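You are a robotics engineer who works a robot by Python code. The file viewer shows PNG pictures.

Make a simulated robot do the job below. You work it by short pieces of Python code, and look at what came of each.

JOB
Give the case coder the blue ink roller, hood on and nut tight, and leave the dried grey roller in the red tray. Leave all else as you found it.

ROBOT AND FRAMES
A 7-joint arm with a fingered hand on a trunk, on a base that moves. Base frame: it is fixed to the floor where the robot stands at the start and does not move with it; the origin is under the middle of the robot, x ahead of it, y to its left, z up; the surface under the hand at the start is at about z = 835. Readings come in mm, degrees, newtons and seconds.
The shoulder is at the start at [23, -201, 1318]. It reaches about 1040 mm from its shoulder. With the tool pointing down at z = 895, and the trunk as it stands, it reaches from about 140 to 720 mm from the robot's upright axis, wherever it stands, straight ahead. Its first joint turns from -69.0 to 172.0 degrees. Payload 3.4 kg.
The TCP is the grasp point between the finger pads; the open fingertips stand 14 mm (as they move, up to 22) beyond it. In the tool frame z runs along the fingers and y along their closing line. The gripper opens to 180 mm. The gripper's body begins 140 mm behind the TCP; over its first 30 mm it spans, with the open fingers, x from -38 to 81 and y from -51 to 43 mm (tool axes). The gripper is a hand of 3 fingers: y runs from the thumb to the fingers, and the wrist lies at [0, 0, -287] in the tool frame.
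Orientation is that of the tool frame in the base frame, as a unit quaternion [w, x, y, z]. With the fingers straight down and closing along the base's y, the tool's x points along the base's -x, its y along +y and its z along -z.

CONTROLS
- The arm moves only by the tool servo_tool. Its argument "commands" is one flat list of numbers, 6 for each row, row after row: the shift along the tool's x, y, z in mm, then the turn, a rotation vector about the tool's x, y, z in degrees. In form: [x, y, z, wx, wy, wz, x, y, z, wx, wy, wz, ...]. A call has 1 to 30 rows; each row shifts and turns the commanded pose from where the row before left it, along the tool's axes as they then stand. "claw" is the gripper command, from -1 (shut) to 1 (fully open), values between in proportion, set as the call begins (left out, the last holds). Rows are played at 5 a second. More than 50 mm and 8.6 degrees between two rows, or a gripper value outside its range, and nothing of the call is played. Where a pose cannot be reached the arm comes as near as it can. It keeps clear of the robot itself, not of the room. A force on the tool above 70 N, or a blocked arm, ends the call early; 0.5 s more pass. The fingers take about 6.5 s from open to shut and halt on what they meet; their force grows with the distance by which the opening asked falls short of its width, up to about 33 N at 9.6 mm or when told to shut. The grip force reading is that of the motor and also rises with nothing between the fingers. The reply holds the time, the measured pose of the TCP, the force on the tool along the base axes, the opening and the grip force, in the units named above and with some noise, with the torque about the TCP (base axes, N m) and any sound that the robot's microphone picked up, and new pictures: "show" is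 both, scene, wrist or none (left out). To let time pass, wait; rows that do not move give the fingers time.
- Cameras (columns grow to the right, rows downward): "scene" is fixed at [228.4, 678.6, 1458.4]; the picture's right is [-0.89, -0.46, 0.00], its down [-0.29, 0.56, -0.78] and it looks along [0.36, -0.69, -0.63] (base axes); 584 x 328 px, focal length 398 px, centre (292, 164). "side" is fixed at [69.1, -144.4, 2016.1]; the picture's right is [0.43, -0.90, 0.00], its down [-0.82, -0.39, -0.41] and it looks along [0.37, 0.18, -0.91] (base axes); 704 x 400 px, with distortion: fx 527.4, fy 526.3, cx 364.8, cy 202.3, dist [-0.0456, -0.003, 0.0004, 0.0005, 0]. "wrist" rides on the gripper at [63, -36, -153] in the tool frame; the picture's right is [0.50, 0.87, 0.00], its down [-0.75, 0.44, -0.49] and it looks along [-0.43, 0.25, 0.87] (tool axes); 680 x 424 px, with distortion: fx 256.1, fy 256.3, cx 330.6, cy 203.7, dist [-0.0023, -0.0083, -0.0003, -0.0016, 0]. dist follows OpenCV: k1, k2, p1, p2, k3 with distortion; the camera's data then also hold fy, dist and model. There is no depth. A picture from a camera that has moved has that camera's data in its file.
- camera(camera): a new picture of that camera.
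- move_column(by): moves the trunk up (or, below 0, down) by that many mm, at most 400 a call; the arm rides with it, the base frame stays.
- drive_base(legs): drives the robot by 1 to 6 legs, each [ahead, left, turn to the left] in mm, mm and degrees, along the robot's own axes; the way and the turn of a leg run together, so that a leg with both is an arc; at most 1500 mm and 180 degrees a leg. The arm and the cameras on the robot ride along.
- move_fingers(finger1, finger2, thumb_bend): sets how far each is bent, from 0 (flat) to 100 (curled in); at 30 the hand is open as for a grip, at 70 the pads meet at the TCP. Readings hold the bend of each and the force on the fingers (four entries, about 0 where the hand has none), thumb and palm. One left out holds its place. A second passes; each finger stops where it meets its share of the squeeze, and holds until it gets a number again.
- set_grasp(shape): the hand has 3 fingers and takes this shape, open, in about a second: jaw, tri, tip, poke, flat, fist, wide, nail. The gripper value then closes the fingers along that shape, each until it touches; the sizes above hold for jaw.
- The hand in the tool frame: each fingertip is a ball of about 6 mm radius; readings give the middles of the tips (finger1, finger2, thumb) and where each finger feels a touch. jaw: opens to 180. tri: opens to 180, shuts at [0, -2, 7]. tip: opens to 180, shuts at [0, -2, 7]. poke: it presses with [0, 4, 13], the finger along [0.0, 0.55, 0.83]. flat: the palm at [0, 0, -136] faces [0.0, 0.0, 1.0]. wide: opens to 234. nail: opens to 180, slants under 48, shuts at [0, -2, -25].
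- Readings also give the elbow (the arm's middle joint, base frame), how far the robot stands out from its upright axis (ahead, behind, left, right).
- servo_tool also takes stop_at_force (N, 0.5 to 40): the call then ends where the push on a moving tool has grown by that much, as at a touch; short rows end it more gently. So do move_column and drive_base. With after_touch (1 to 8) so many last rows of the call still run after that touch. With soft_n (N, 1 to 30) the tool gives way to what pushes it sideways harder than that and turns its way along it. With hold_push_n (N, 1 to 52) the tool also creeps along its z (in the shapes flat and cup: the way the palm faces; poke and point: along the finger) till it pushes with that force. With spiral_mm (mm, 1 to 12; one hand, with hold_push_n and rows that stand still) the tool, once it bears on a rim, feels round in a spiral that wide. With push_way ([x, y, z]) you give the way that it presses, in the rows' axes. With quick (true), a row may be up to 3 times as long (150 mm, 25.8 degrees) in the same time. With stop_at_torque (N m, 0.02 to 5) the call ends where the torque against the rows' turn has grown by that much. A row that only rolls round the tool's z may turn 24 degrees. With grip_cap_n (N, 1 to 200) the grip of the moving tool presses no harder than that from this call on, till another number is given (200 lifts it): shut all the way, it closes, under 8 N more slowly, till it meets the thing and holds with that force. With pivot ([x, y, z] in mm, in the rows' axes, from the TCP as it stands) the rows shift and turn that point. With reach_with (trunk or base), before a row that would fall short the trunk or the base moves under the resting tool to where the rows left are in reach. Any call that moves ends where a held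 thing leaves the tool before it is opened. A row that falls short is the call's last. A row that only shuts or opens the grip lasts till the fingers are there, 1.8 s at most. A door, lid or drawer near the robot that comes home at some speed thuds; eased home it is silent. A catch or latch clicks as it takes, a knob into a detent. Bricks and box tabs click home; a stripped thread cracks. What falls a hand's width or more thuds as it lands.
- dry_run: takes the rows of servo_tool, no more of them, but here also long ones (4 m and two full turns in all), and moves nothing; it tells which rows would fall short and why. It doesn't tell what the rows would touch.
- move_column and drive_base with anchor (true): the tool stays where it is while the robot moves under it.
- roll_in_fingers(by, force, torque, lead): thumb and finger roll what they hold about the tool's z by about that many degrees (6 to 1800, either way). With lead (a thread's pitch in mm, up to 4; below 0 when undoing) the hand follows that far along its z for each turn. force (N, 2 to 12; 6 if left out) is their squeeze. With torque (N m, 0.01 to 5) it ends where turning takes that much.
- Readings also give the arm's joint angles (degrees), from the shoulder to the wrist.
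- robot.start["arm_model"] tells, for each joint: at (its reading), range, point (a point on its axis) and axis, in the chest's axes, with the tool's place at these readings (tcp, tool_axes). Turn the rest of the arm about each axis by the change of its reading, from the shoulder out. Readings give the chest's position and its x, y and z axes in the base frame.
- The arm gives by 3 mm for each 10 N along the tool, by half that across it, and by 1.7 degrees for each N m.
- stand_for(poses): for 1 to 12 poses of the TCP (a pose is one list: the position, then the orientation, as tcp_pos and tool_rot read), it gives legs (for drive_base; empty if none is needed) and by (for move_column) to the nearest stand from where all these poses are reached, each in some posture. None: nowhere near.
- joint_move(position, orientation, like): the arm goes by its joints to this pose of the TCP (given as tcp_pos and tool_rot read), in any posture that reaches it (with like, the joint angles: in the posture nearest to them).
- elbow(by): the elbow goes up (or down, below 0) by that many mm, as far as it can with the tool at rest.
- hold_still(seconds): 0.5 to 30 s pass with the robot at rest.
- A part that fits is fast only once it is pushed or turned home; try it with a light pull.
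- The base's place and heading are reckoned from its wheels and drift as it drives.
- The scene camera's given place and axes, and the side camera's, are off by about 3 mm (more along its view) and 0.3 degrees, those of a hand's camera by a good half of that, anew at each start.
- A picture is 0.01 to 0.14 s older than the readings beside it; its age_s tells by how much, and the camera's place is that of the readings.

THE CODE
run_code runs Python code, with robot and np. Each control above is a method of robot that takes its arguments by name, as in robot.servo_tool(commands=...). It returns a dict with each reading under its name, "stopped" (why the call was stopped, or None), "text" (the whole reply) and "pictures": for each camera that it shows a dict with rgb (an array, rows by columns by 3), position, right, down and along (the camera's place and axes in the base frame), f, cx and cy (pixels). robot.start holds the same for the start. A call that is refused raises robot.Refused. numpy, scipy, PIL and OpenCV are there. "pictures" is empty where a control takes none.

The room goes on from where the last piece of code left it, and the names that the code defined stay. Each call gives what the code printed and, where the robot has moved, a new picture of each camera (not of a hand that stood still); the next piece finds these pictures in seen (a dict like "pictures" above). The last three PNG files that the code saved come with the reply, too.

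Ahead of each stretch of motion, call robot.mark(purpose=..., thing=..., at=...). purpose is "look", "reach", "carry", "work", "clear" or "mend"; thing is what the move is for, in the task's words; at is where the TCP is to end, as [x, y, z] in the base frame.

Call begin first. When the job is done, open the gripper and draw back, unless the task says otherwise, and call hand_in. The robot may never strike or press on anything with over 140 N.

Request:
begin()

```text
The code runs in /workdir/runs/start0.
t: 0.0
tcp_pos: [333.5, 297.6, 947.7]
tool_rot: [-0.001, 0.0, 1.0, 0.0]
ft_force: [1.0, -0.2, 0.3]
moment: [-0.02, -0.06, 0.0]
gripper_width: 180.2
gripper_force: 0.0
shape: jaw
bend: [30.0, 30.0, 30.0]
finger forces: [0.1, 0.1, 0.1, 0.0, 0.0, 0.0]
fingertips: [[83.3, 47.5, 6.8], [-83.3, 47.8, 7.8], [-0.2, -95.4, 7.8]]
joint angles: [85.9, -16.0, -99.2, 97.2, 84.5, -82.8, 23.9]
elbow: [381.4, -64.2, 1284.1]
trunk travel left (down, up): [-424.0, 118.0]
robot x, y, heading: [-1.6, -0.6, -0.0]
stands out: [455.0, 285.0, 354.0, 274.0]
chest position: [4.8, -0.7, 1318.5]
chest axes: [[0.9999, 0.0, -0.0115], [0.0, 1.0, 0.0002], [0.0115, -0.0002, 0.9999]]
at 0 s; pictures: scene, wrist, side
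```

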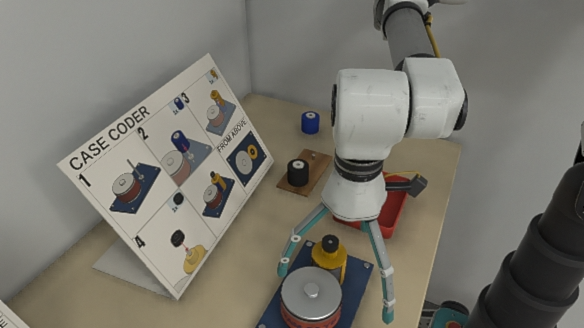

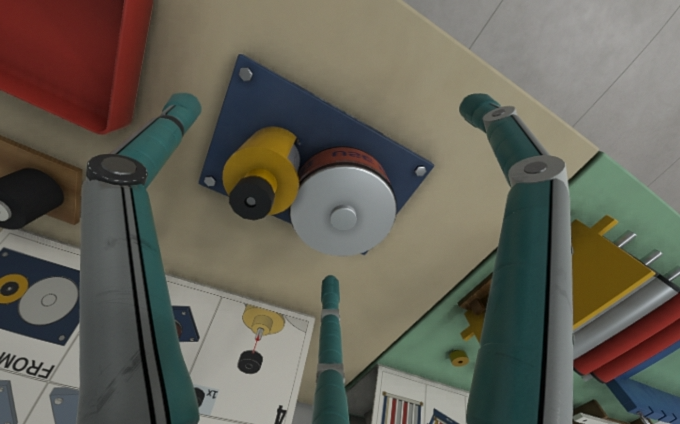

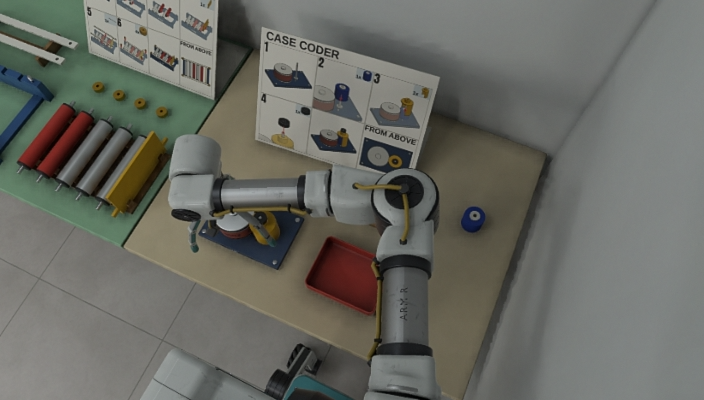

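```python
from PIL import Image
import cv2, json
S=robot.start
print(S.keys())
for k,v in S['pictures'].items():
    print(k,{a:b for a,b in v.items() if a!='rgb'})
print(S['arm_model'])
def crop(p,box,name,s=4):
    rgb=p['rgb'] if isinstance(p,dict) else p
    im=Image.fromarray(rgb).crop(box)
    im=im.resize((im.width*s,im.height*s),Image.LANCZOS); im.save(name)
P0=S['pictures']
crop(P0['scene'],(50,40,290,310),'a.png',5)
crop(P0['side'],(245,20,445,180),'b.png',7)
crop(P0['wrist'],(180,40,450,270),'c.png',5)
```

```text
dict_keys(['stopped', 'text', 't', 'tcp_pos', 'tool_rot', 'ft_force', 'moment', 'gripper_width', 'gripper_force', 'shape', 'bend', 'finger forces', 'fingertips', 'joint angles', 'elbow', 'trunk travel left (down, up)', 'robot x, y, heading', 'stands out', 'chest position', 'chest axes', 'pictures', 'arm_model'])
scene {'position': array([ 228.4,  678.6, 1458.4]), 'right': array([-0.8883, -0.4592,  0.    ]), 'down': array([-0.2875,  0.5562, -0.7797]), 'along': array([ 0.3581, -0.6926, -0.6261]), 'f': 398.0, 'cx': 292.0, 'cy': 164.0, 'age_s': 0.081}
wrist {'position': array([ 269.7,  260.5, 1100. ]), 'right': array([-0.5003,  0.8658, -0.0009]), 'down': array([0.7538, 0.436 , 0.4915]), 'along': array([ 0.4259,  0.2452, -0.8708]), 'f': 256.1, 'cx': 330.6, 'cy': 203.7, 'fy': 256.3, 'dist': array([-0.0023, -0.0083, -0.0003, -0.0016,  0.    ]), 'model': 'radial', 'age_s': 0.044}
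side {'position': array([  69.1, -144.4, 2016.1]), 'right': array([ 0.4313, -0.9022,  0.    ]), 'down': array([-0.8221, -0.3929, -0.4121]), 'along': array([ 0.3718,  0.1777, -0.9112]), 'f': 527.4, 'cx': 364.8, 'cy': 202.3, 'fy': 526.3, 'dist': array([-0.0456, -0.003 ,  0.0004,  0.0005,  0.    ]), 'model': 'radial', 'age_s': 0.09}
{'at': [85.86, -16.04, -99.15, 97.19, 84.46, -82.82, 23.94], 'range': [[-66.0, 170.0], [-23.0, 147.0], [-147.0, 147.0], [2.0, 144.0], [-164.0, 164.0], [-115.0, 115.0], [-172.0, 172.0]], 'point': [[16.5, -125.8, 0.6], [16.5, -200.7, 0.6], [127.2, -168.8, -7.1], [376.3, -64.0, -29.6], [360.2, 51.7, -47.2], [324.0, 297.7, -77.9], [324.7, 297.7, -132.9]], 'axis': [[0.0, -1.0, 0.0002], [-0.0695, -0.0002, -0.9976], [0.9588, 0.2762, -0.0669], [0.0248, 0.1531, 0.9879], [-0.4009, 0.9068, -0.1305], [0.9139, 0.4058, 0.0119], [0.0131, -0.0002, -0.9999]], 'slides': [False, False, False, False, False, False, False], 'tcp': [327.7, 297.6, -365.1], 'tool_axes': [[-0.9999, 0.0, -0.0131], [0.0, 1.0, -0.0002], [0.0131, -0.0002, -0.9999]]}
at 0 s; pictures: a.png, b.png, c.png
```

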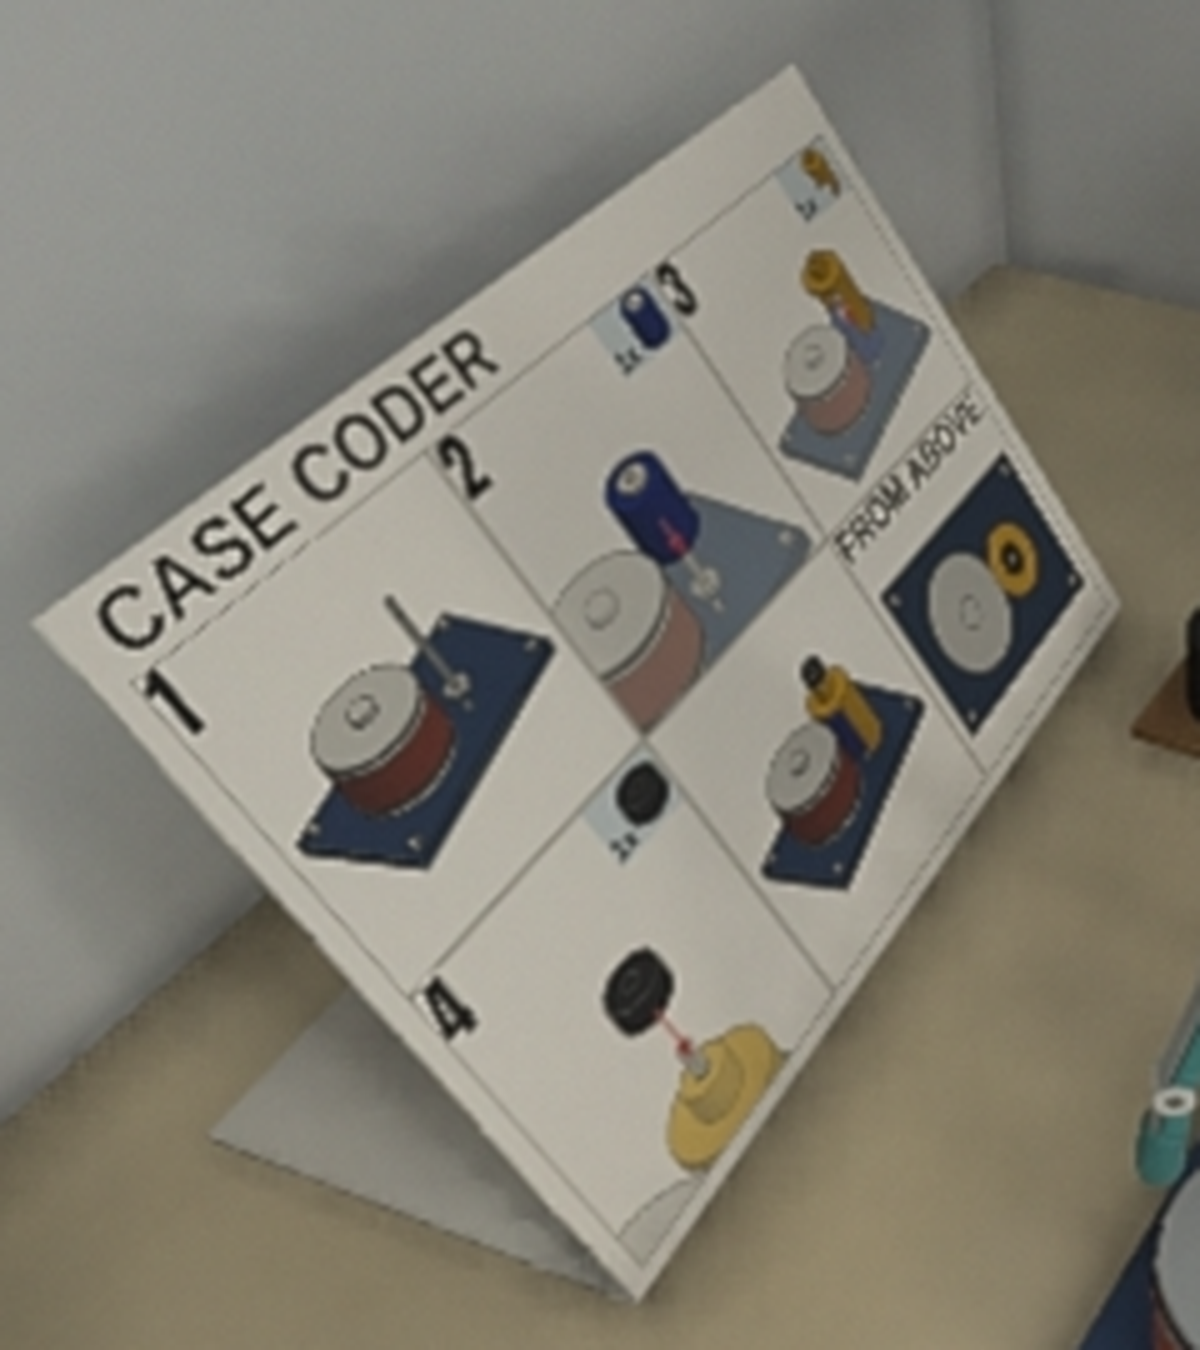

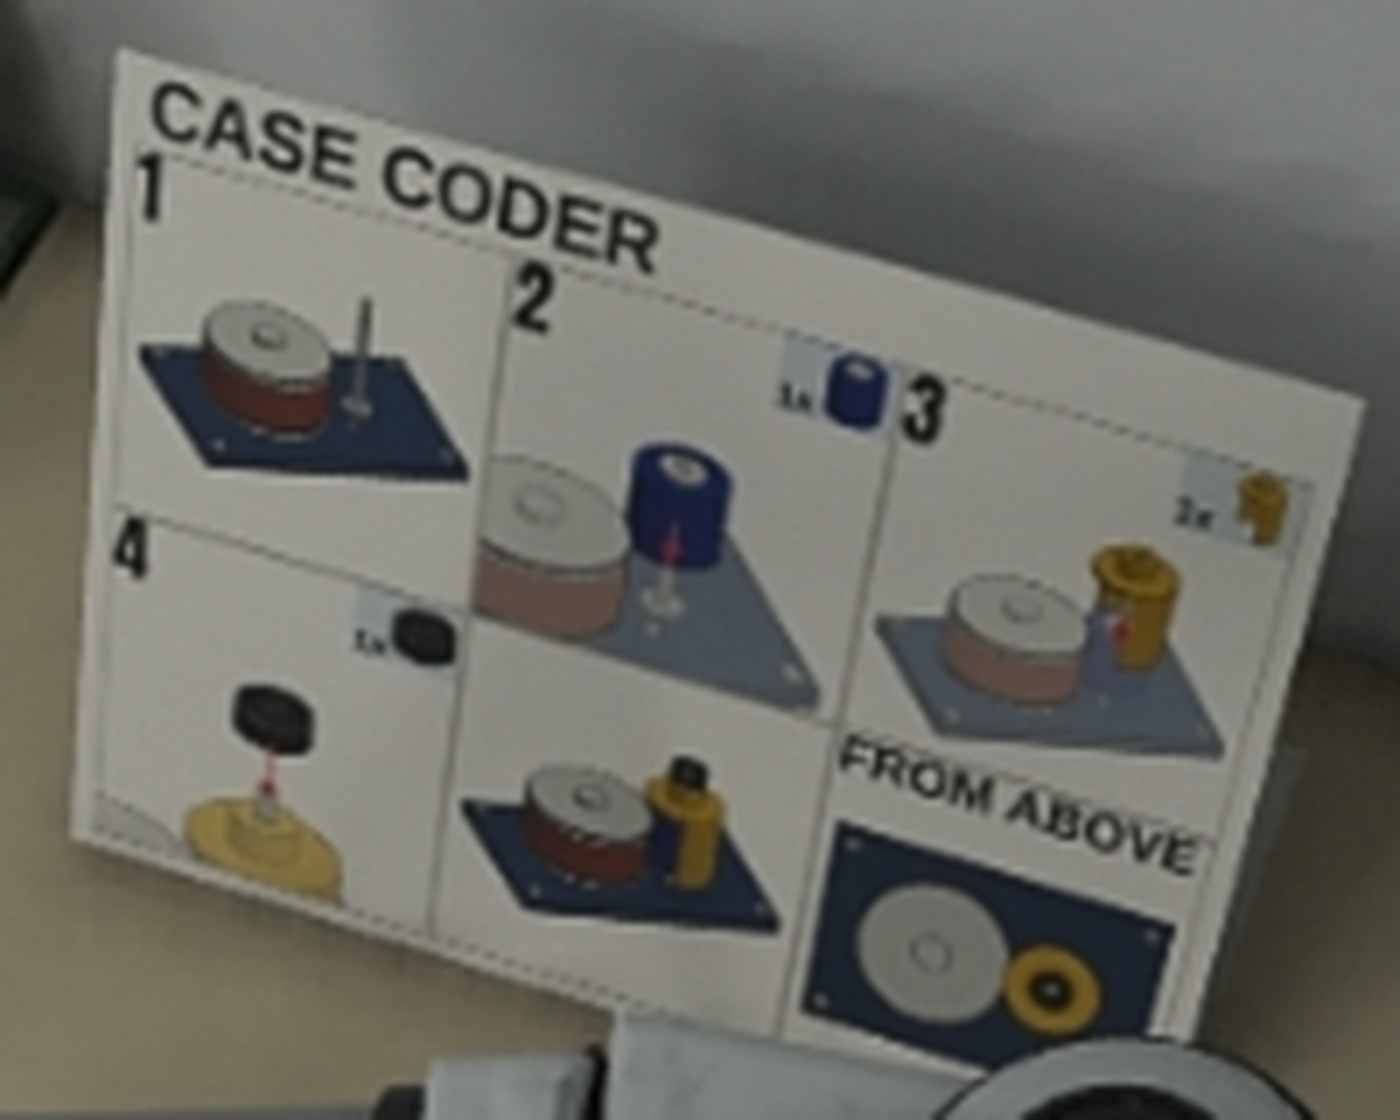

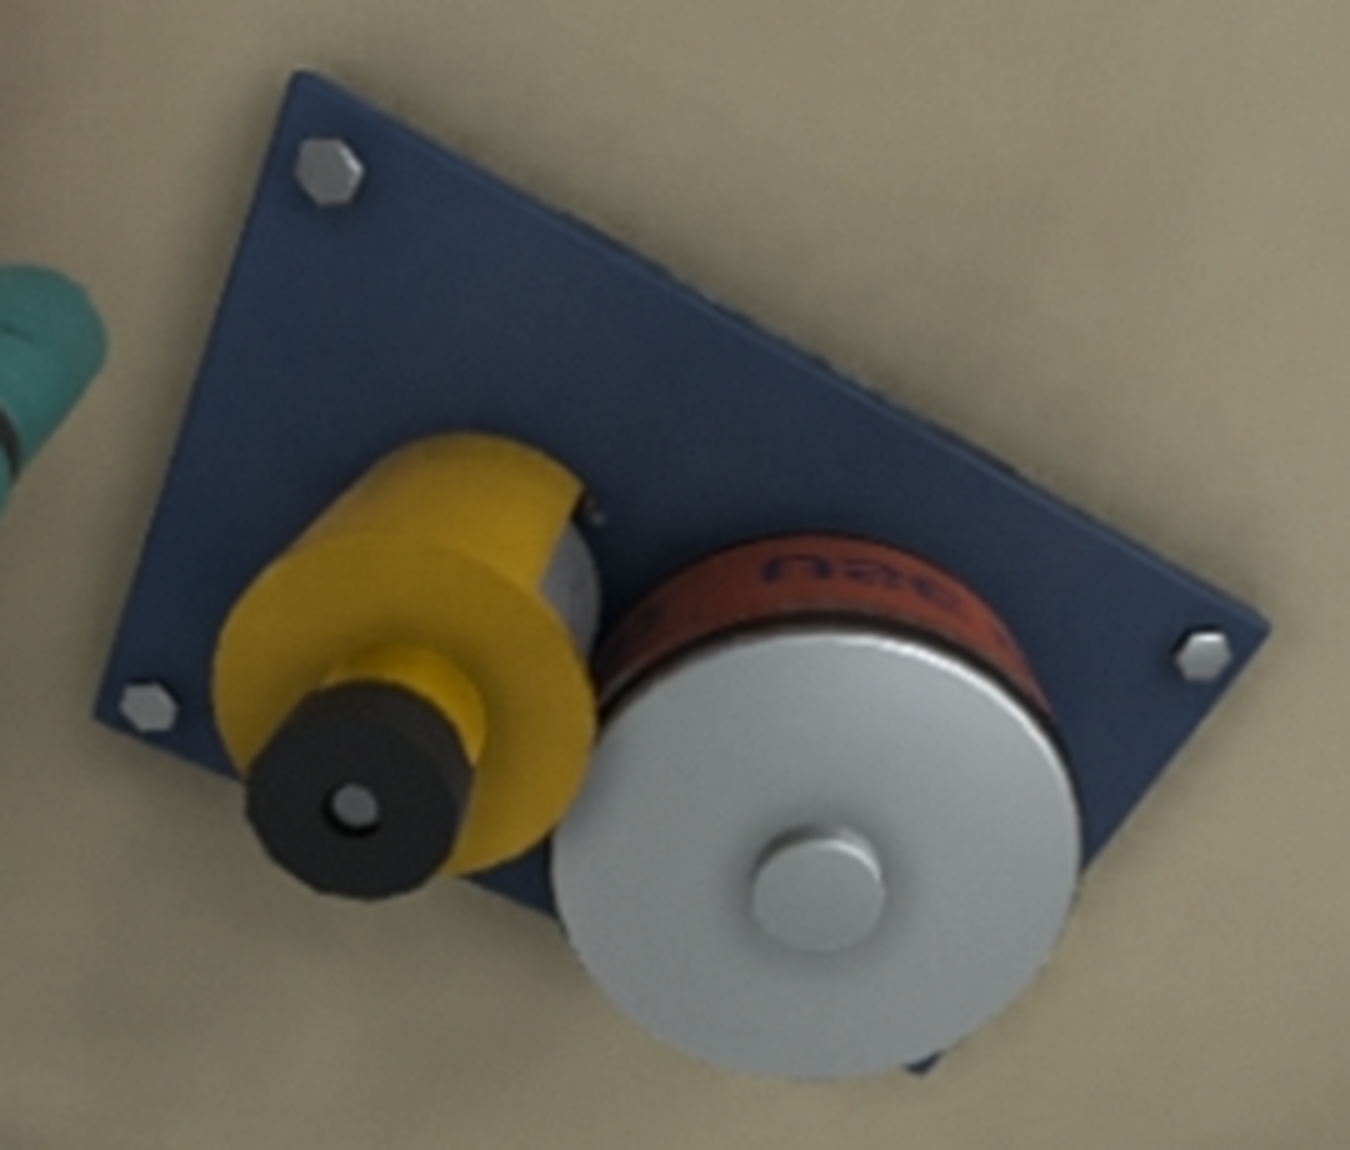

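```python
def avg(cam,n=6):
    ps=[robot.camera(camera=cam)['pictures'][cam] for i in range(n)]
    p=dict(ps[-1]); p['rgb']=np.mean([q['rgb'].astype(float) for q in ps],0).round().astype(np.uint8)
    for k in ['position','right','down','along']:
        p[k]=np.mean([q[k] for q in ps],0)
    return p
A0={c:avg(c) for c in ['scene','side','wrist']}
def gcrop(p,box,name,s=8,step=10,gamma=1.0):
    from PIL import ImageDraw
    rgb=p['rgb'] if isinstance(p,dict) else p
    if gamma!=1: rgb=(255*(rgb/255.)**gamma).astype(np.uint8)
    im=Image.fromarray(rgb).crop(box)
    im=im.resize((im.width*s,im.height*s),Image.BICUBIC)
    d=ImageDraw.Draw(im)
    for x in range((box[0]//step+1)*step,box[2],step):
        X=(x-box[0]+.5)*s; d.line([(X,0),(X,8)],fill=(255,255,0)); d.text((X+2,8),str(x),fill=(255,255,0))
    for y in range((box[1]//step+1)*step,box[3],step):
        Y=(y-box[1]+.5)*s; d.line([(0,Y),(8,Y)],fill=(255,255,0)); d.text((10,Y-5),str(y),fill=(255,255,0))
    im.save(name); return im
gcrop(A0['scene'],(250,215,400,328),'a.png',9,gamma=.8)
gcrop(A0['scene'],(260,100,420,240),'b.png',8,gamma=.8)
gcrop(A0['side'],(180,180,510,330),'c.png',4,20,gamma=.8)
```

```text
at 0 s; pictures: a.png, b.png, c.png
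```

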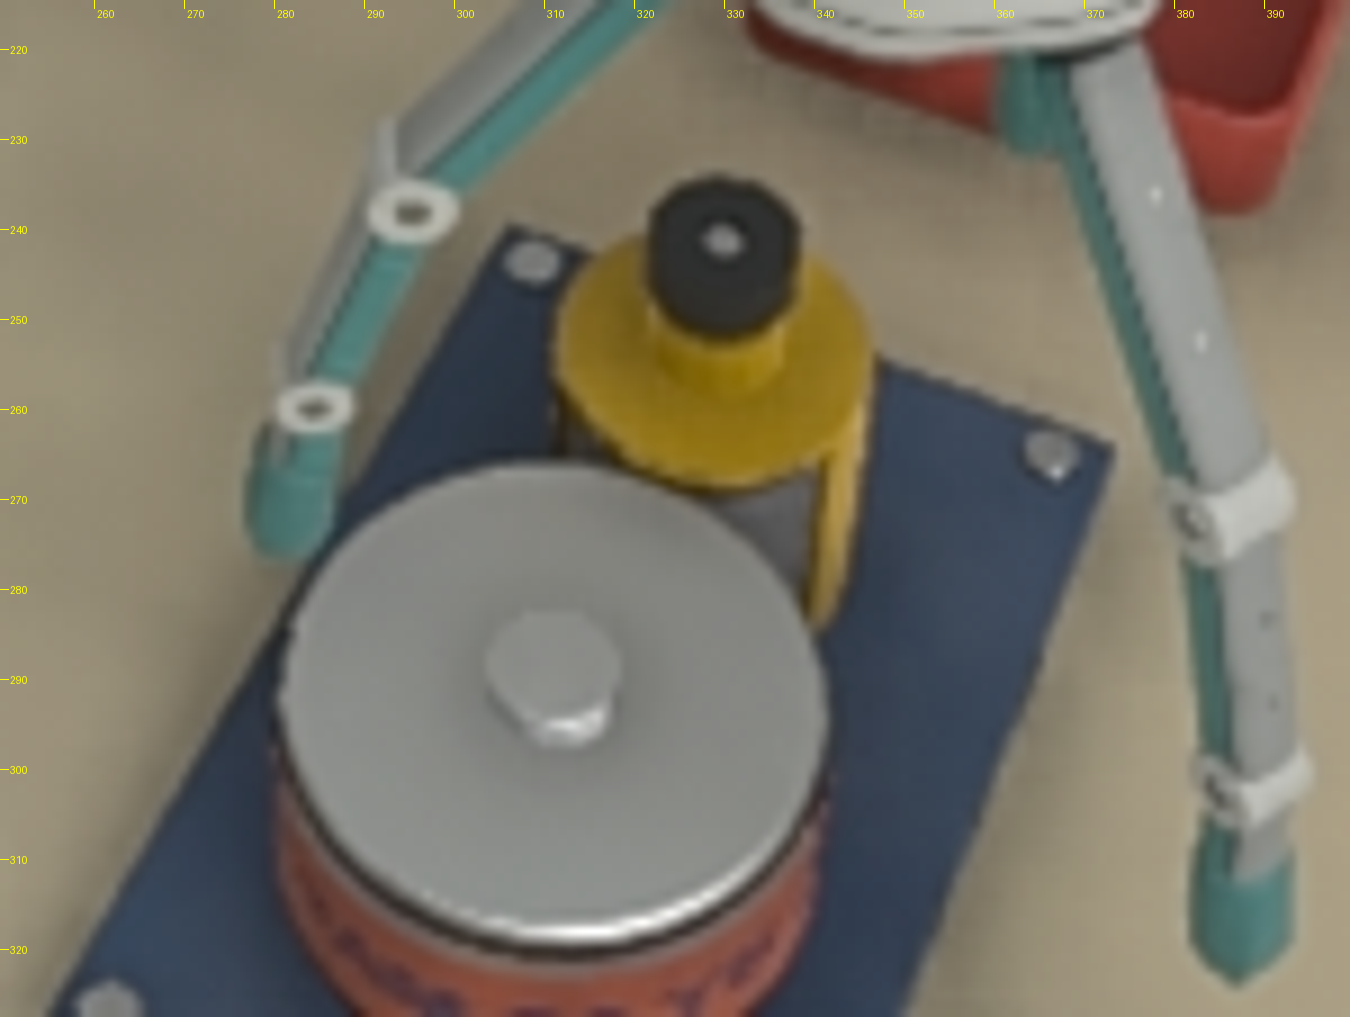

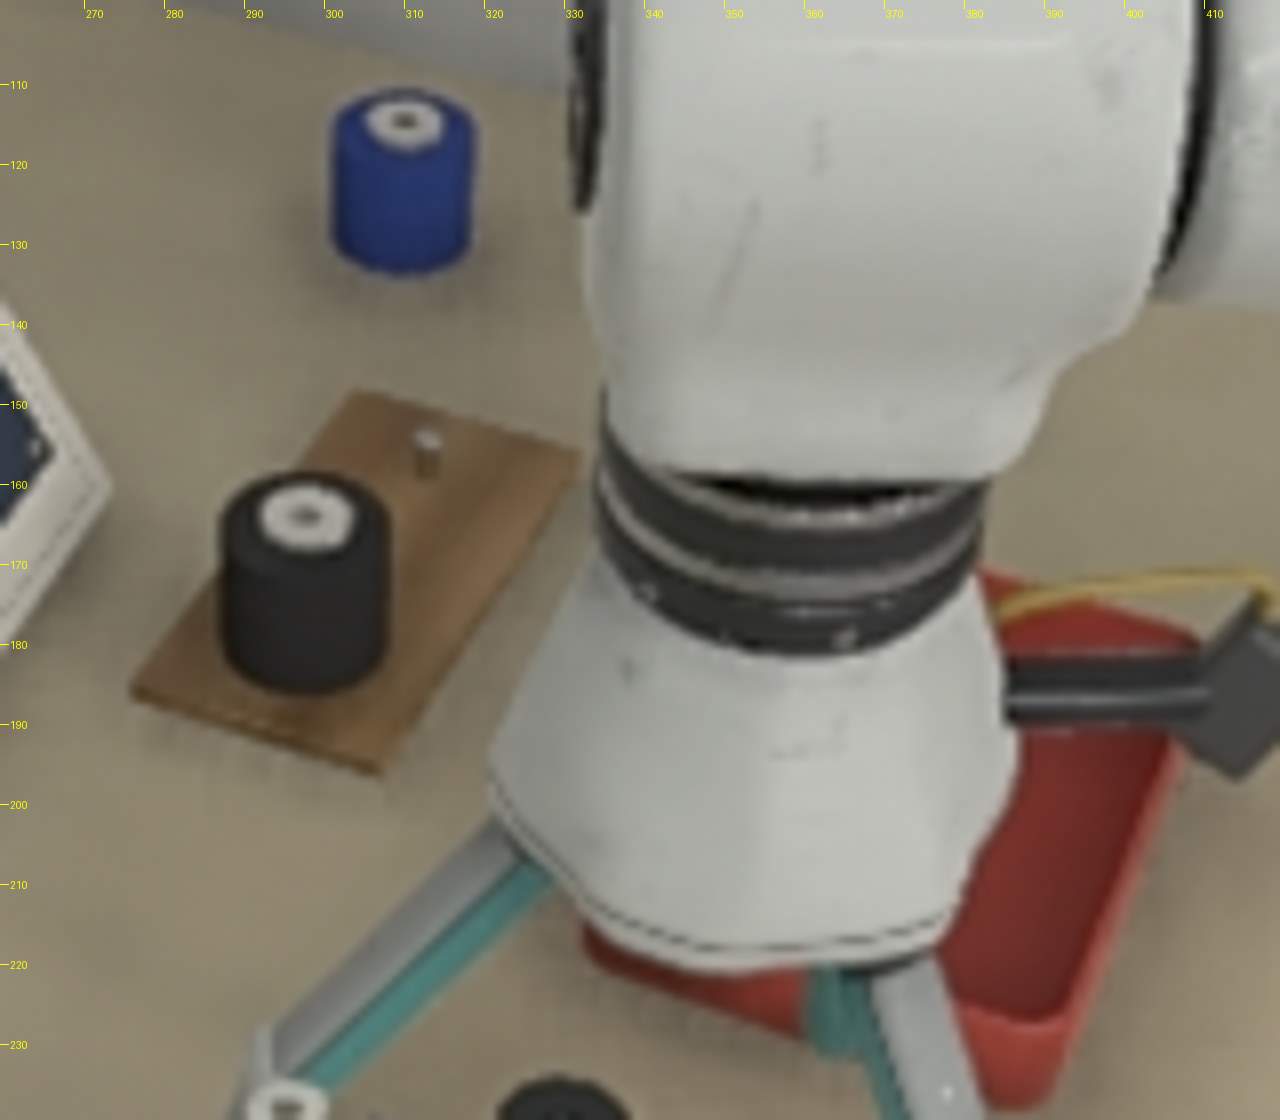

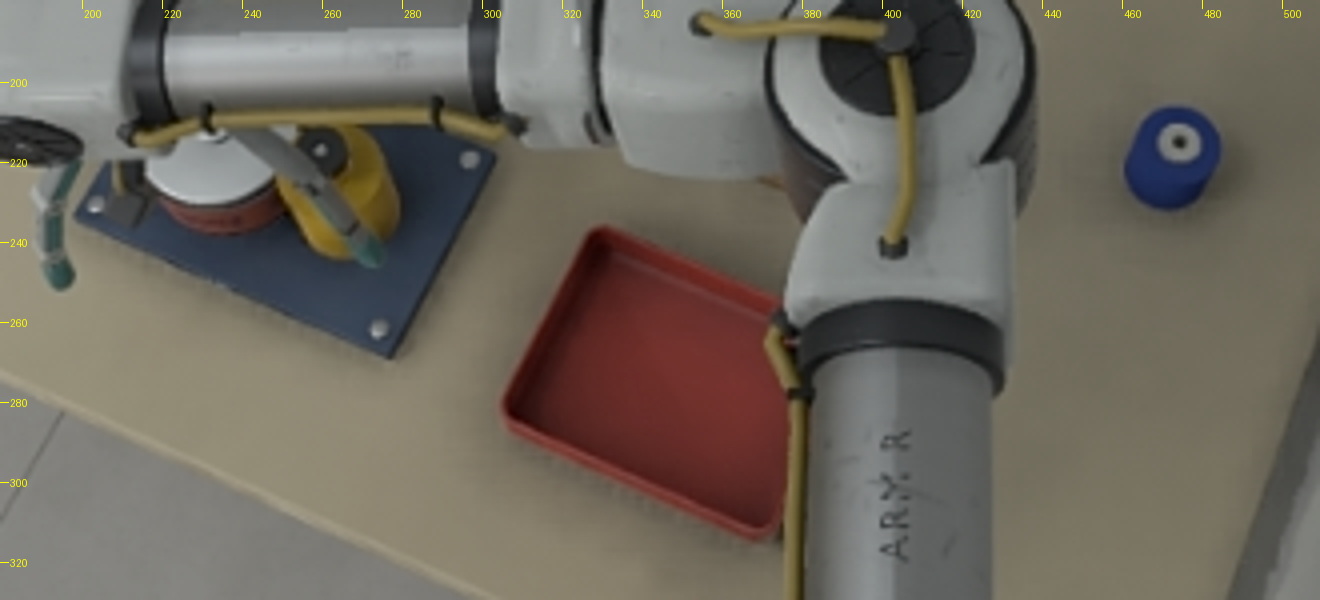

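```python
np.set_printoptions(precision=1,suppress=True,linewidth=150)
def Kd(p):
    K=np.array([[p['f'],0,p['cx']],[0,p.get('fy',p['f']),p['cy']],[0,0,1.]])
    return K,np.array(p.get('dist',np.zeros(5)),float)
def Rc(p): return np.array([p['right'],p['down'],p['along']]).T
def ray(p,u,v):
    K,d=Kd(p); x=cv2.undistortPoints(np.array([[[u,v]]],float),K,d)[0,0]
    r=Rc(p)@np.array([x[0],x[1],1]); return np.array(p['position'],float),r/np.linalg.norm(r)
def onz(p,u,v,z):
    o,r=ray(p,u,v); return o+r*(z-o[2])/r[2]
def proj(p,X):
    X=np.atleast_2d(np.array(X,float)); K,d=Kd(p)
    c=(X-p['position'])@Rc(p)
    return cv2.projectPoints(c,np.zeros(3),np.zeros(3),K,d)[0][:,0]
def tri(*obs):
    A=np.zeros((3,3));b=np.zeros(3);rs=[]
    for p,u,v in obs:
        o,r=ray(p,u,v);M=np.eye(3)-np.outer(r,r);A+=M;b+=M@o;rs.append((o,M))
    X=np.linalg.solve(A,b); return X,[round(float(np.linalg.norm(M@(X-o))),1) for o,M in rs]
sc,sd,w=A0['scene'],A0['side'],A0['wrist']
print('spindle top',tri((sc,329.7,241.2),(sd,259.6,216.5),(w,250.3,200.7)))
print('bolt near right',tri((sc,366.3,264.7),(sd,274.2,261.3),(w,245,74.2)))
print('bolt far right',tri((sc,308.7,243.3),(sd,296.8,219.2),(w,209,181)))
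print('bolt near left',tri((sd,203.5,230.4),(w,420,170.7)))
print('hub',tri((sc,311,288.3),(w,343,218.3)))
print('blue top',tri((sc,310.1,114.7),(sd,474.3,215)))
gcrop(w,(200,110,320,230),'a.png',10,gamma=.6)
gcrop(w,(0,0,200,260),'b.png',5,20,gamma=.7)
gcrop(w,(0,220,340,424),'c.png',4,20,gamma=.8)
```

```text
spindle top (array([374.8, 258.1, 940.3]), [1.6, 2.8, 3.3])
bolt near right (array([317.4, 205.3, 850.9]), [2.4, 2.2, 3.6])
bolt far right (array([433.7, 208.3, 850. ]), [1.8, 2.4, 3.7])
bolt near left (array([318.7, 413.1, 813.3]), [2.3, 2.3])
hub (array([373. , 333.3, 903.5]), [0.4, 0.4])
blue top (array([ 611. , -168.3,  885.3]), [0.2, 0.2])
at 0 s; pictures: a.png, b.png, c.png
```

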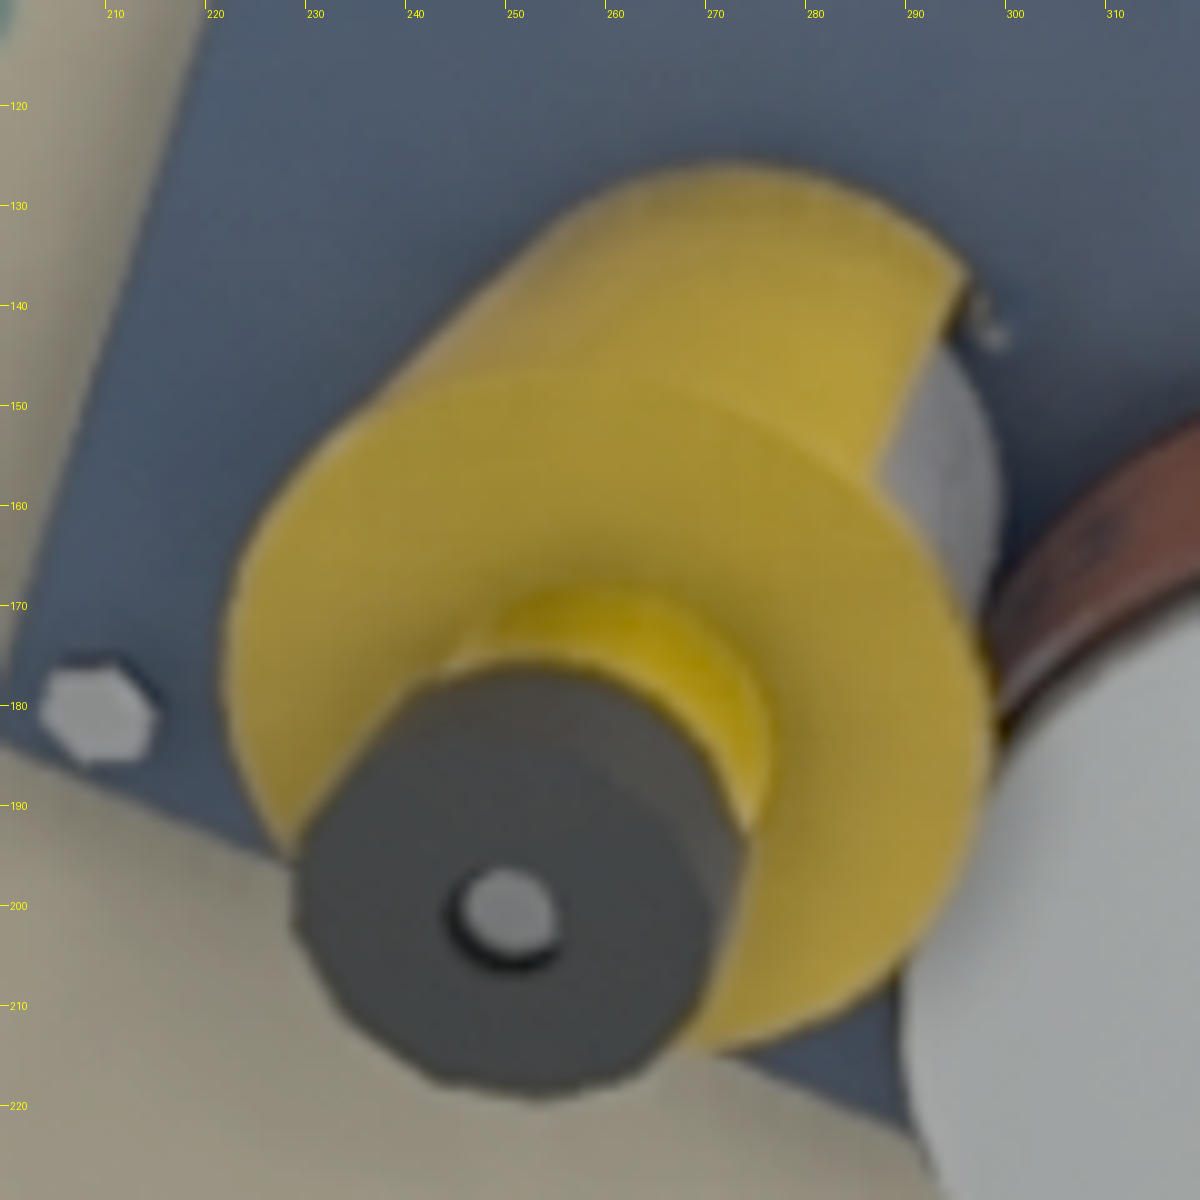

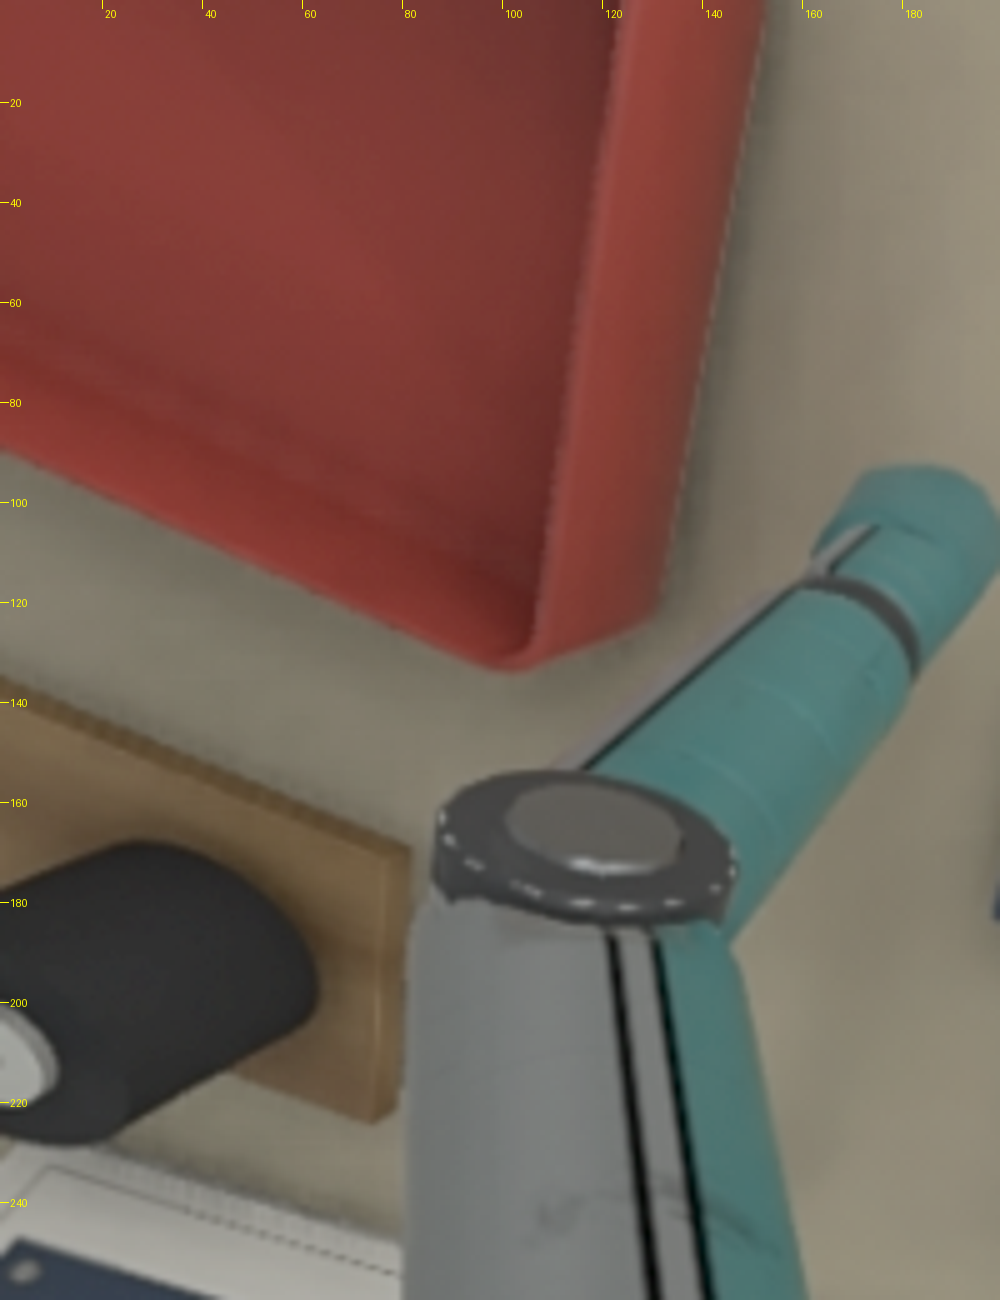

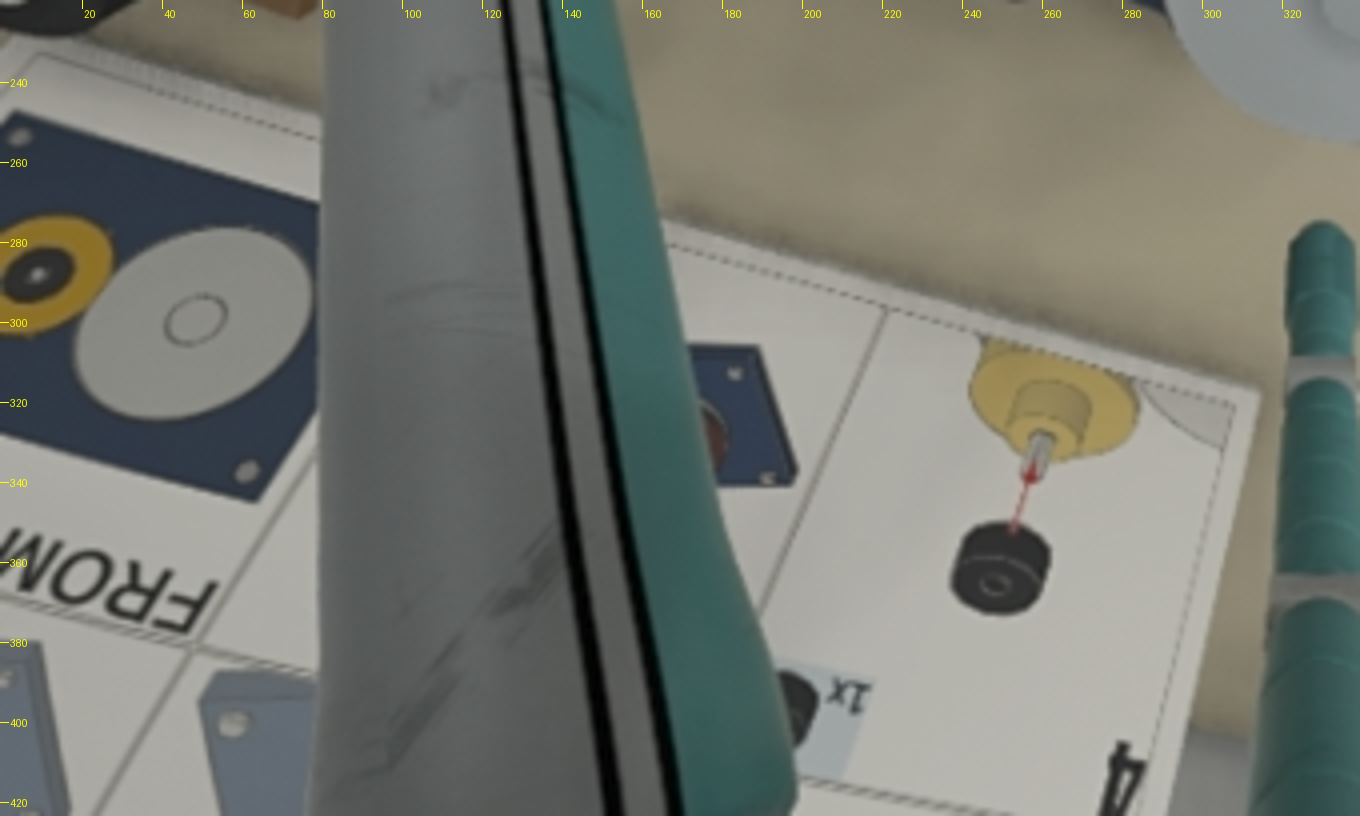

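```python
print('spindle top',tri((sc,329.7,241.2),(w,250.5,200.5)))
print('bolt near right',tri((sc,366.3,264.7),(w,245,74.2)))
print('bolt far right',tri((sc,308.7,243.3),(w,209.2,181)))
from scipy.spatial.transform import Rotation as Rot
from scipy.optimize import least_squares
def Rq(q): return Rot.from_quat([q[1],q[2],q[3],q[0]]).as_matrix()
def tips(r): return np.array(r['tcp_pos'])+np.array(r['fingertips'])@Rq(r['tool_rot']).T
T=tips(S); print(T)
for c in A0: print(c,proj(A0[c],T))
def circ(c,r,z,n=60):
    a=np.linspace(0,2*np.pi,n); return np.c_[c[0]+r*np.cos(a),c[1]+r*np.sin(a),np.full(n,z)]
def over(p,box,name,curves,s=8,step=10,gamma=.7,pts=None):
    from PIL import ImageDraw
    im=gcrop(p,box,name,s,step,gamma); d=ImageDraw.Draw(im)
    cols=[(255,0,0),(0,255,0),(0,255,255),(255,0,255),(255,255,255),(0,128,255)]
    for i,C in enumerate(curves):
        uv=(proj(p,C)-box[:2]+.5)*s; d.line([tuple(x) for x in uv],fill=cols[i%6])
    if pts is not None:
        for u,v in (proj(p,pts)-box[:2]+.5)*s:
            d.line([(u-6,v),(u+6,v)],fill=(255,0,0)); d.line([(u,v-6),(u,v+6)],fill=(255,0,0))
    im.save(name)
def fitc(p,uv,z):
    X=np.array([onz(p,u,v,z) for u,v in uv])[:,:2]
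    s=least_squares(lambda q:np.linalg.norm(X-q[:2],axis=1)-q[2],[*X.mean(0),20]); return s.x,np.abs(s.fun).max().round(2)
nut_top=[(228.6,200),(234,211.3),(243,217.7),(253.5,219.4),(263,217),(269.5,210.5),(270.7,201),(267,192),(258,185)]
hood_top=[(221.7,176),(224,186.5),(224,164),(236,151.5),(256,146.5),(275,150.5),(286.5,157.5),(296,171),(298.8,184),(295.5,197),(288,207.5),(275,214)]
hood_bot=[(257,130.5),(264,127),(273,125.7),(283,127.5),(291,132),(296,136.5)]
neck_bot=[(250,170),(259,168),(268,170.5),(274,176),(276.5,184)]
for z in [936,940,944]: print('nut',z,fitc(w,nut_top,z))
for z in [900,904,908,912]: print('hood',z,fitc(w,hood_top,z),fitc(w,neck_bot,z))
for z in [843,847,851]: print('hoodb',z,fitc(w,hood_bot,z))
```

```text
spindle top (array([376.1, 255.1, 935.4]), [1.0, 1.0])
bolt near right (array([318.7, 198.9, 839.1]), [0.4, 0.4])
bolt far right (array([437.2, 203.6, 841.7]), [0.9, 0.9])
[[250.2 345.1 941.1]
 [416.8 345.4 939.7]
 [333.7 202.2 939.9]]
scene [[386.6 313.7]
 [282.8 269.4]
 [364.  226.7]]
side [[196.6 249.3]
 [236.6 187.1]
 [273.1 243.7]]
wrist [[471.  109. ]
 [330.6 283.1]
 [192.1 109.7]]
nut 936 (array([378. , 254.7,  15.5]), np.float64(0.24))
nut 940 (array([375.4, 254.8,  15.1]), np.float64(0.23))
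nut 944 (array([372.7, 255. ,  14.7]), np.float64(0.23))
hood 900 (array([379.8, 254.8,  32.4]), np.float64(0.62)) (array([379.8, 254.6,  13.7]), np.float64(0.15))
hood 904 (array([377.6, 254.9,  31.8]), np.float64(0.61)) (array([377.6, 254.7,  13.4]), np.float64(0.15))
hood 908 (array([375.4, 255. ,  31.1]), np.float64(0.6)) (array([375.4, 254.8,  13.1]), np.float64(0.14))
hood 912 (array([373.2, 255.1,  30.5]), np.float64(0.59)) (array([373.2, 254.9,  12.9]), np.float64(0.14))
hoodb 843 (array([372.8, 253.9,  28.9]), np.float64(0.08))
hoodb 847 (array([371.2, 254. ,  28.5]), np.float64(0.08))
hoodb 851 (array([369.6, 254.1,  28. ]), np.float64(0.08))
at 0 s; pictures: none, as the robot has not moved
```

```python
last=S
R0=np.diag([-1.,1,-1])
def Ryaw(a): return Rot.from_euler('z',a,degrees=True).as_matrix()@R0
def cl(wd): return float(np.clip(wd/90-1,-1,1))
def show(r,full=False):
    global last
    last=r
    if full: print(r['text']); return
    R=Rq(r['tool_rot']); rv=Rot.from_matrix(R@R0.T).as_rotvec(degrees=True)
    print('t',r['t'],'stop',r['stopped'],'| pos',r['tcp_pos'],'rot',np.round(rv,2).tolist(),'F',r['ft_force'],'M',r['moment'],'w',r['gripper_width'],'g',r['gripper_force'],'ff',r['finger forces'],'tips',r['fingertips'],{k:r[k] for k in r if 'sound' in k or 'touch' in k})
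def rows_for(pts,R1=None,step=25,p0=None,Rs=None,blend=0,ease=True,rot_span=(0,1),nmin=1):
    p0=np.array(last['tcp_pos'] if p0 is None else p0,float); Rs=Rq(last['tool_rot']) if Rs is None else Rs
    R1=Rs if R1 is None else R1
    P=[p0]+[np.array(p,float) for p in pts]
    Q=[P[0]]
    for i in range(1,len(P)-1):
        a,b,c=P[i-1],P[i],P[i+1]; la,lc=np.linalg.norm(a-b),np.linalg.norm(c-b)
        bl=blend[i-1] if hasattr(blend,'__len__') else blend
        da=min(bl,la*(1 if i==1 else .5)); dc=min(bl,lc*(1 if i==len(P)-2 else .5))
        if bl>0:
            s=b+(a-b)/la*da; e=b+(c-b)/lc*dc
            for t in np.linspace(0,1,12): Q.append((1-t)**2*s+2*t*(1-t)*b+t*t*e)
        else: Q.append(b)
    Q.append(P[-1]); Q=np.array(Q)
    L=np.r_[0,np.cumsum(np.linalg.norm(np.diff(Q,axis=0),axis=1)+1e-9)]
    rv=Rot.from_matrix(Rs.T@R1).as_rotvec(); ang=np.degrees(np.linalg.norm(rv))
    k=1.5 if ease else 1
    n=int(max(nmin,np.ceil(k*L[-1]/step),np.ceil(k*ang/8/(rot_span[1]-rot_span[0]))))
    n=min(n,30)
    t=np.arange(1,n+1)/n; u=3*t**2-2*t**3 if ease else t
    rows=[];pp=p0;Rp=Rs
    for x in u:
        p=np.array([np.interp(x*L[-1],L,Q[:,j]) for j in range(3)])
        y=np.clip((x-rot_span[0])/(rot_span[1]-rot_span[0]),0,1)
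        R=Rs@Rot.from_rotvec(rv*y).as_matrix()
        rows.append(np.r_[Rp.T@(p-pp),Rot.from_matrix(Rp.T@R).as_rotvec(degrees=True)]);pp=p;Rp=R
    return np.array(rows)
def flat(rows): return [float(x) for x in np.array(rows).ravel()]
def go(pts,R1=None,step=25,blend=0,ease=True,pad=0,rot_span=(0,1),nmin=1,**kw):
    rows=rows_for(pts,R1,step,blend=blend,ease=ease,rot_span=rot_span,nmin=nmin)
    if pad: rows=np.r_[rows,np.zeros((pad,6))][:30]
    r=robot.servo_tool(commands=flat(rows),**kw); show(r); return r
def rel(d,n=1,pad=0,**kw):
    v=Rq(last['tool_rot']).T@np.array(d,float)/n
    rows=[[*v,0,0,0]]*n+[[0]*6]*pad
    r=robot.servo_tool(commands=flat(rows),**kw); show(r); return r
robot.mark(purpose='reach',thing='nut',at=[376,255,944])
show(robot.set_grasp(shape='tip'))
r=go([[376,255,950]],R0,step=10,claw=cl(52),pad=12)
print(r['text'])
```

```text
t 0.9 stop None | pos [333.2, 297.8, 947.9] rot [0.0, 0.11, 0.0] F [0.6, 0.3, 0.1] M [-0.02, -0.01, 0.01] w 180.2 g 0.1 ff [0.1, 0.0, 0.1, 0.1, 0.1, 0.1] tips [[83.3, 47.5, 6.8], [-83.3, 47.8, 7.8], [-0.2, -95.4, 7.8]] {}
t 5.9 stop None | pos [374.3, 253.7, 950.3] rot [0.0, 0.11, 0.0] F [0.5, 0.3, -0.9] M [0.0, 0.0, 0.03] w 51.7 g 0.1 ff [0.0, 0.0, 0.0, 0.0, 0.0, 0.1] tips [[28.1, 15.5, 7.5], [-27.5, 16.5, 6.9], [-0.1, -33.1, 7.0]] {}
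t: 5.9
tcp_pos: [374.3, 253.7, 950.3]
tool_rot: [-0.001, 0.0, 1.0, 0.0]
ft_force: [0.5, 0.3, -0.9]
mean force: [-0.1, 0.08, -0.08]
moment: [0.0, 0.0, 0.03]
gripper_width: 51.7
gripper_force: 0.1
shape: tip
bend: [59.0, 59.0, 58.0]
finger forces: [0.0, 0.0, 0.0, 0.0, 0.0, 0.1]
fingertips: [[28.1, 15.5, 7.5], [-27.5, 16.5, 6.9], [-0.1, -33.1, 7.0]]
joint angles: [86.4, -9.0, -98.7, 99.9, 84.5, -82.8, 19.5]
elbow: [395.4, -111.2, 1289.5]
joints allow a turn about the tool's z of: [150.0, -190.0]
trunk travel left (down, up): [-424.0, 118.0]
robot x, y, heading: [-1.6, -0.6, -0.0]
stands out: [468.0, 285.0, 301.0, 269.0]
chest position: [5.1, -1.2, 1318.5]
chest axes: [[0.9999, 0.0, -0.0117], [0.0, 1.0, 0.0006], [0.0117, -0.0006, 0.9999]]
at 6 s; pictures: scene, wrist, side
```

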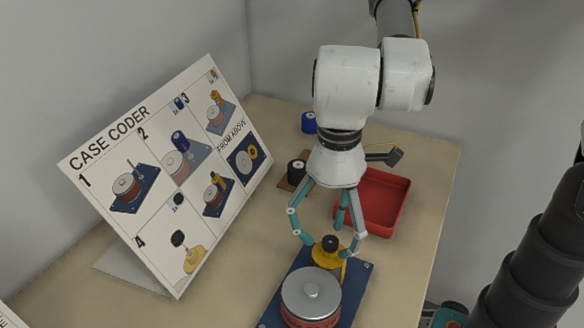

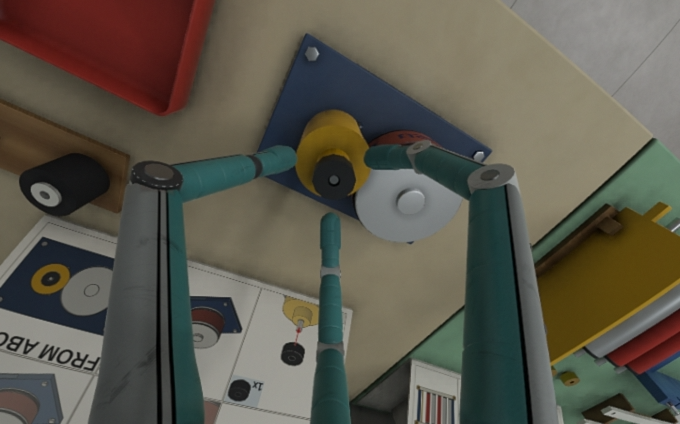

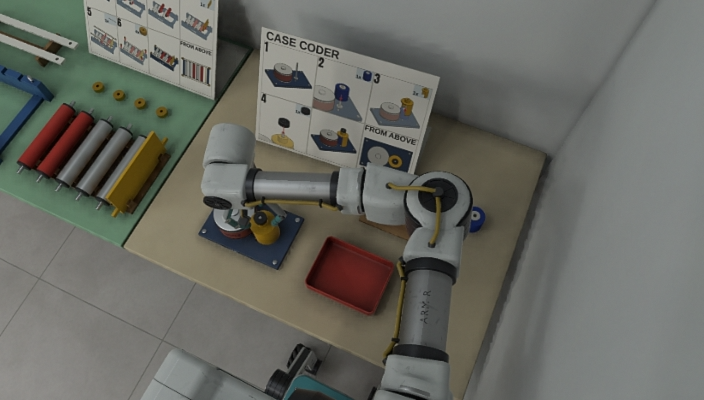

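```python
A1={c:avg(c) for c in ['scene','side','wrist']}
w1=A1['wrist']; print(w1['position'],w['position'])
for i in range(3):
    q=robot.camera(camera='wrist'); print({k:v for k,v in q.items() if k in('tcp_pos','t','ft_force')},q['pictures']['wrist']['position'])
gcrop(w1,(275,100,395,230),'a.png',10,gamma=.6)
gcrop(A1['scene'],(270,190,390,300),'b.png',10,gamma=.7)
gcrop(w1,(280,30,500,250),'c.png',6,gamma=.7)
print(proj(A1['scene'],tips(last)),proj(w1,tips(last)))
```

```text
[ 312.   218.7 1102.5] [ 269.7  260.5 1100. ]
{} [ 312.   218.7 1102.5]
{} [ 312.   218.7 1102.5]
{} [ 312.   218.7 1102.5]
[[343.2 250.2]
 [312.  238.3]
 [338.4 224.3]] [[371.1 156.3]
 [329.8 219.9]
 [284.3 156.9]]
at 6 s; pictures: a.png, b.png, c.png
```

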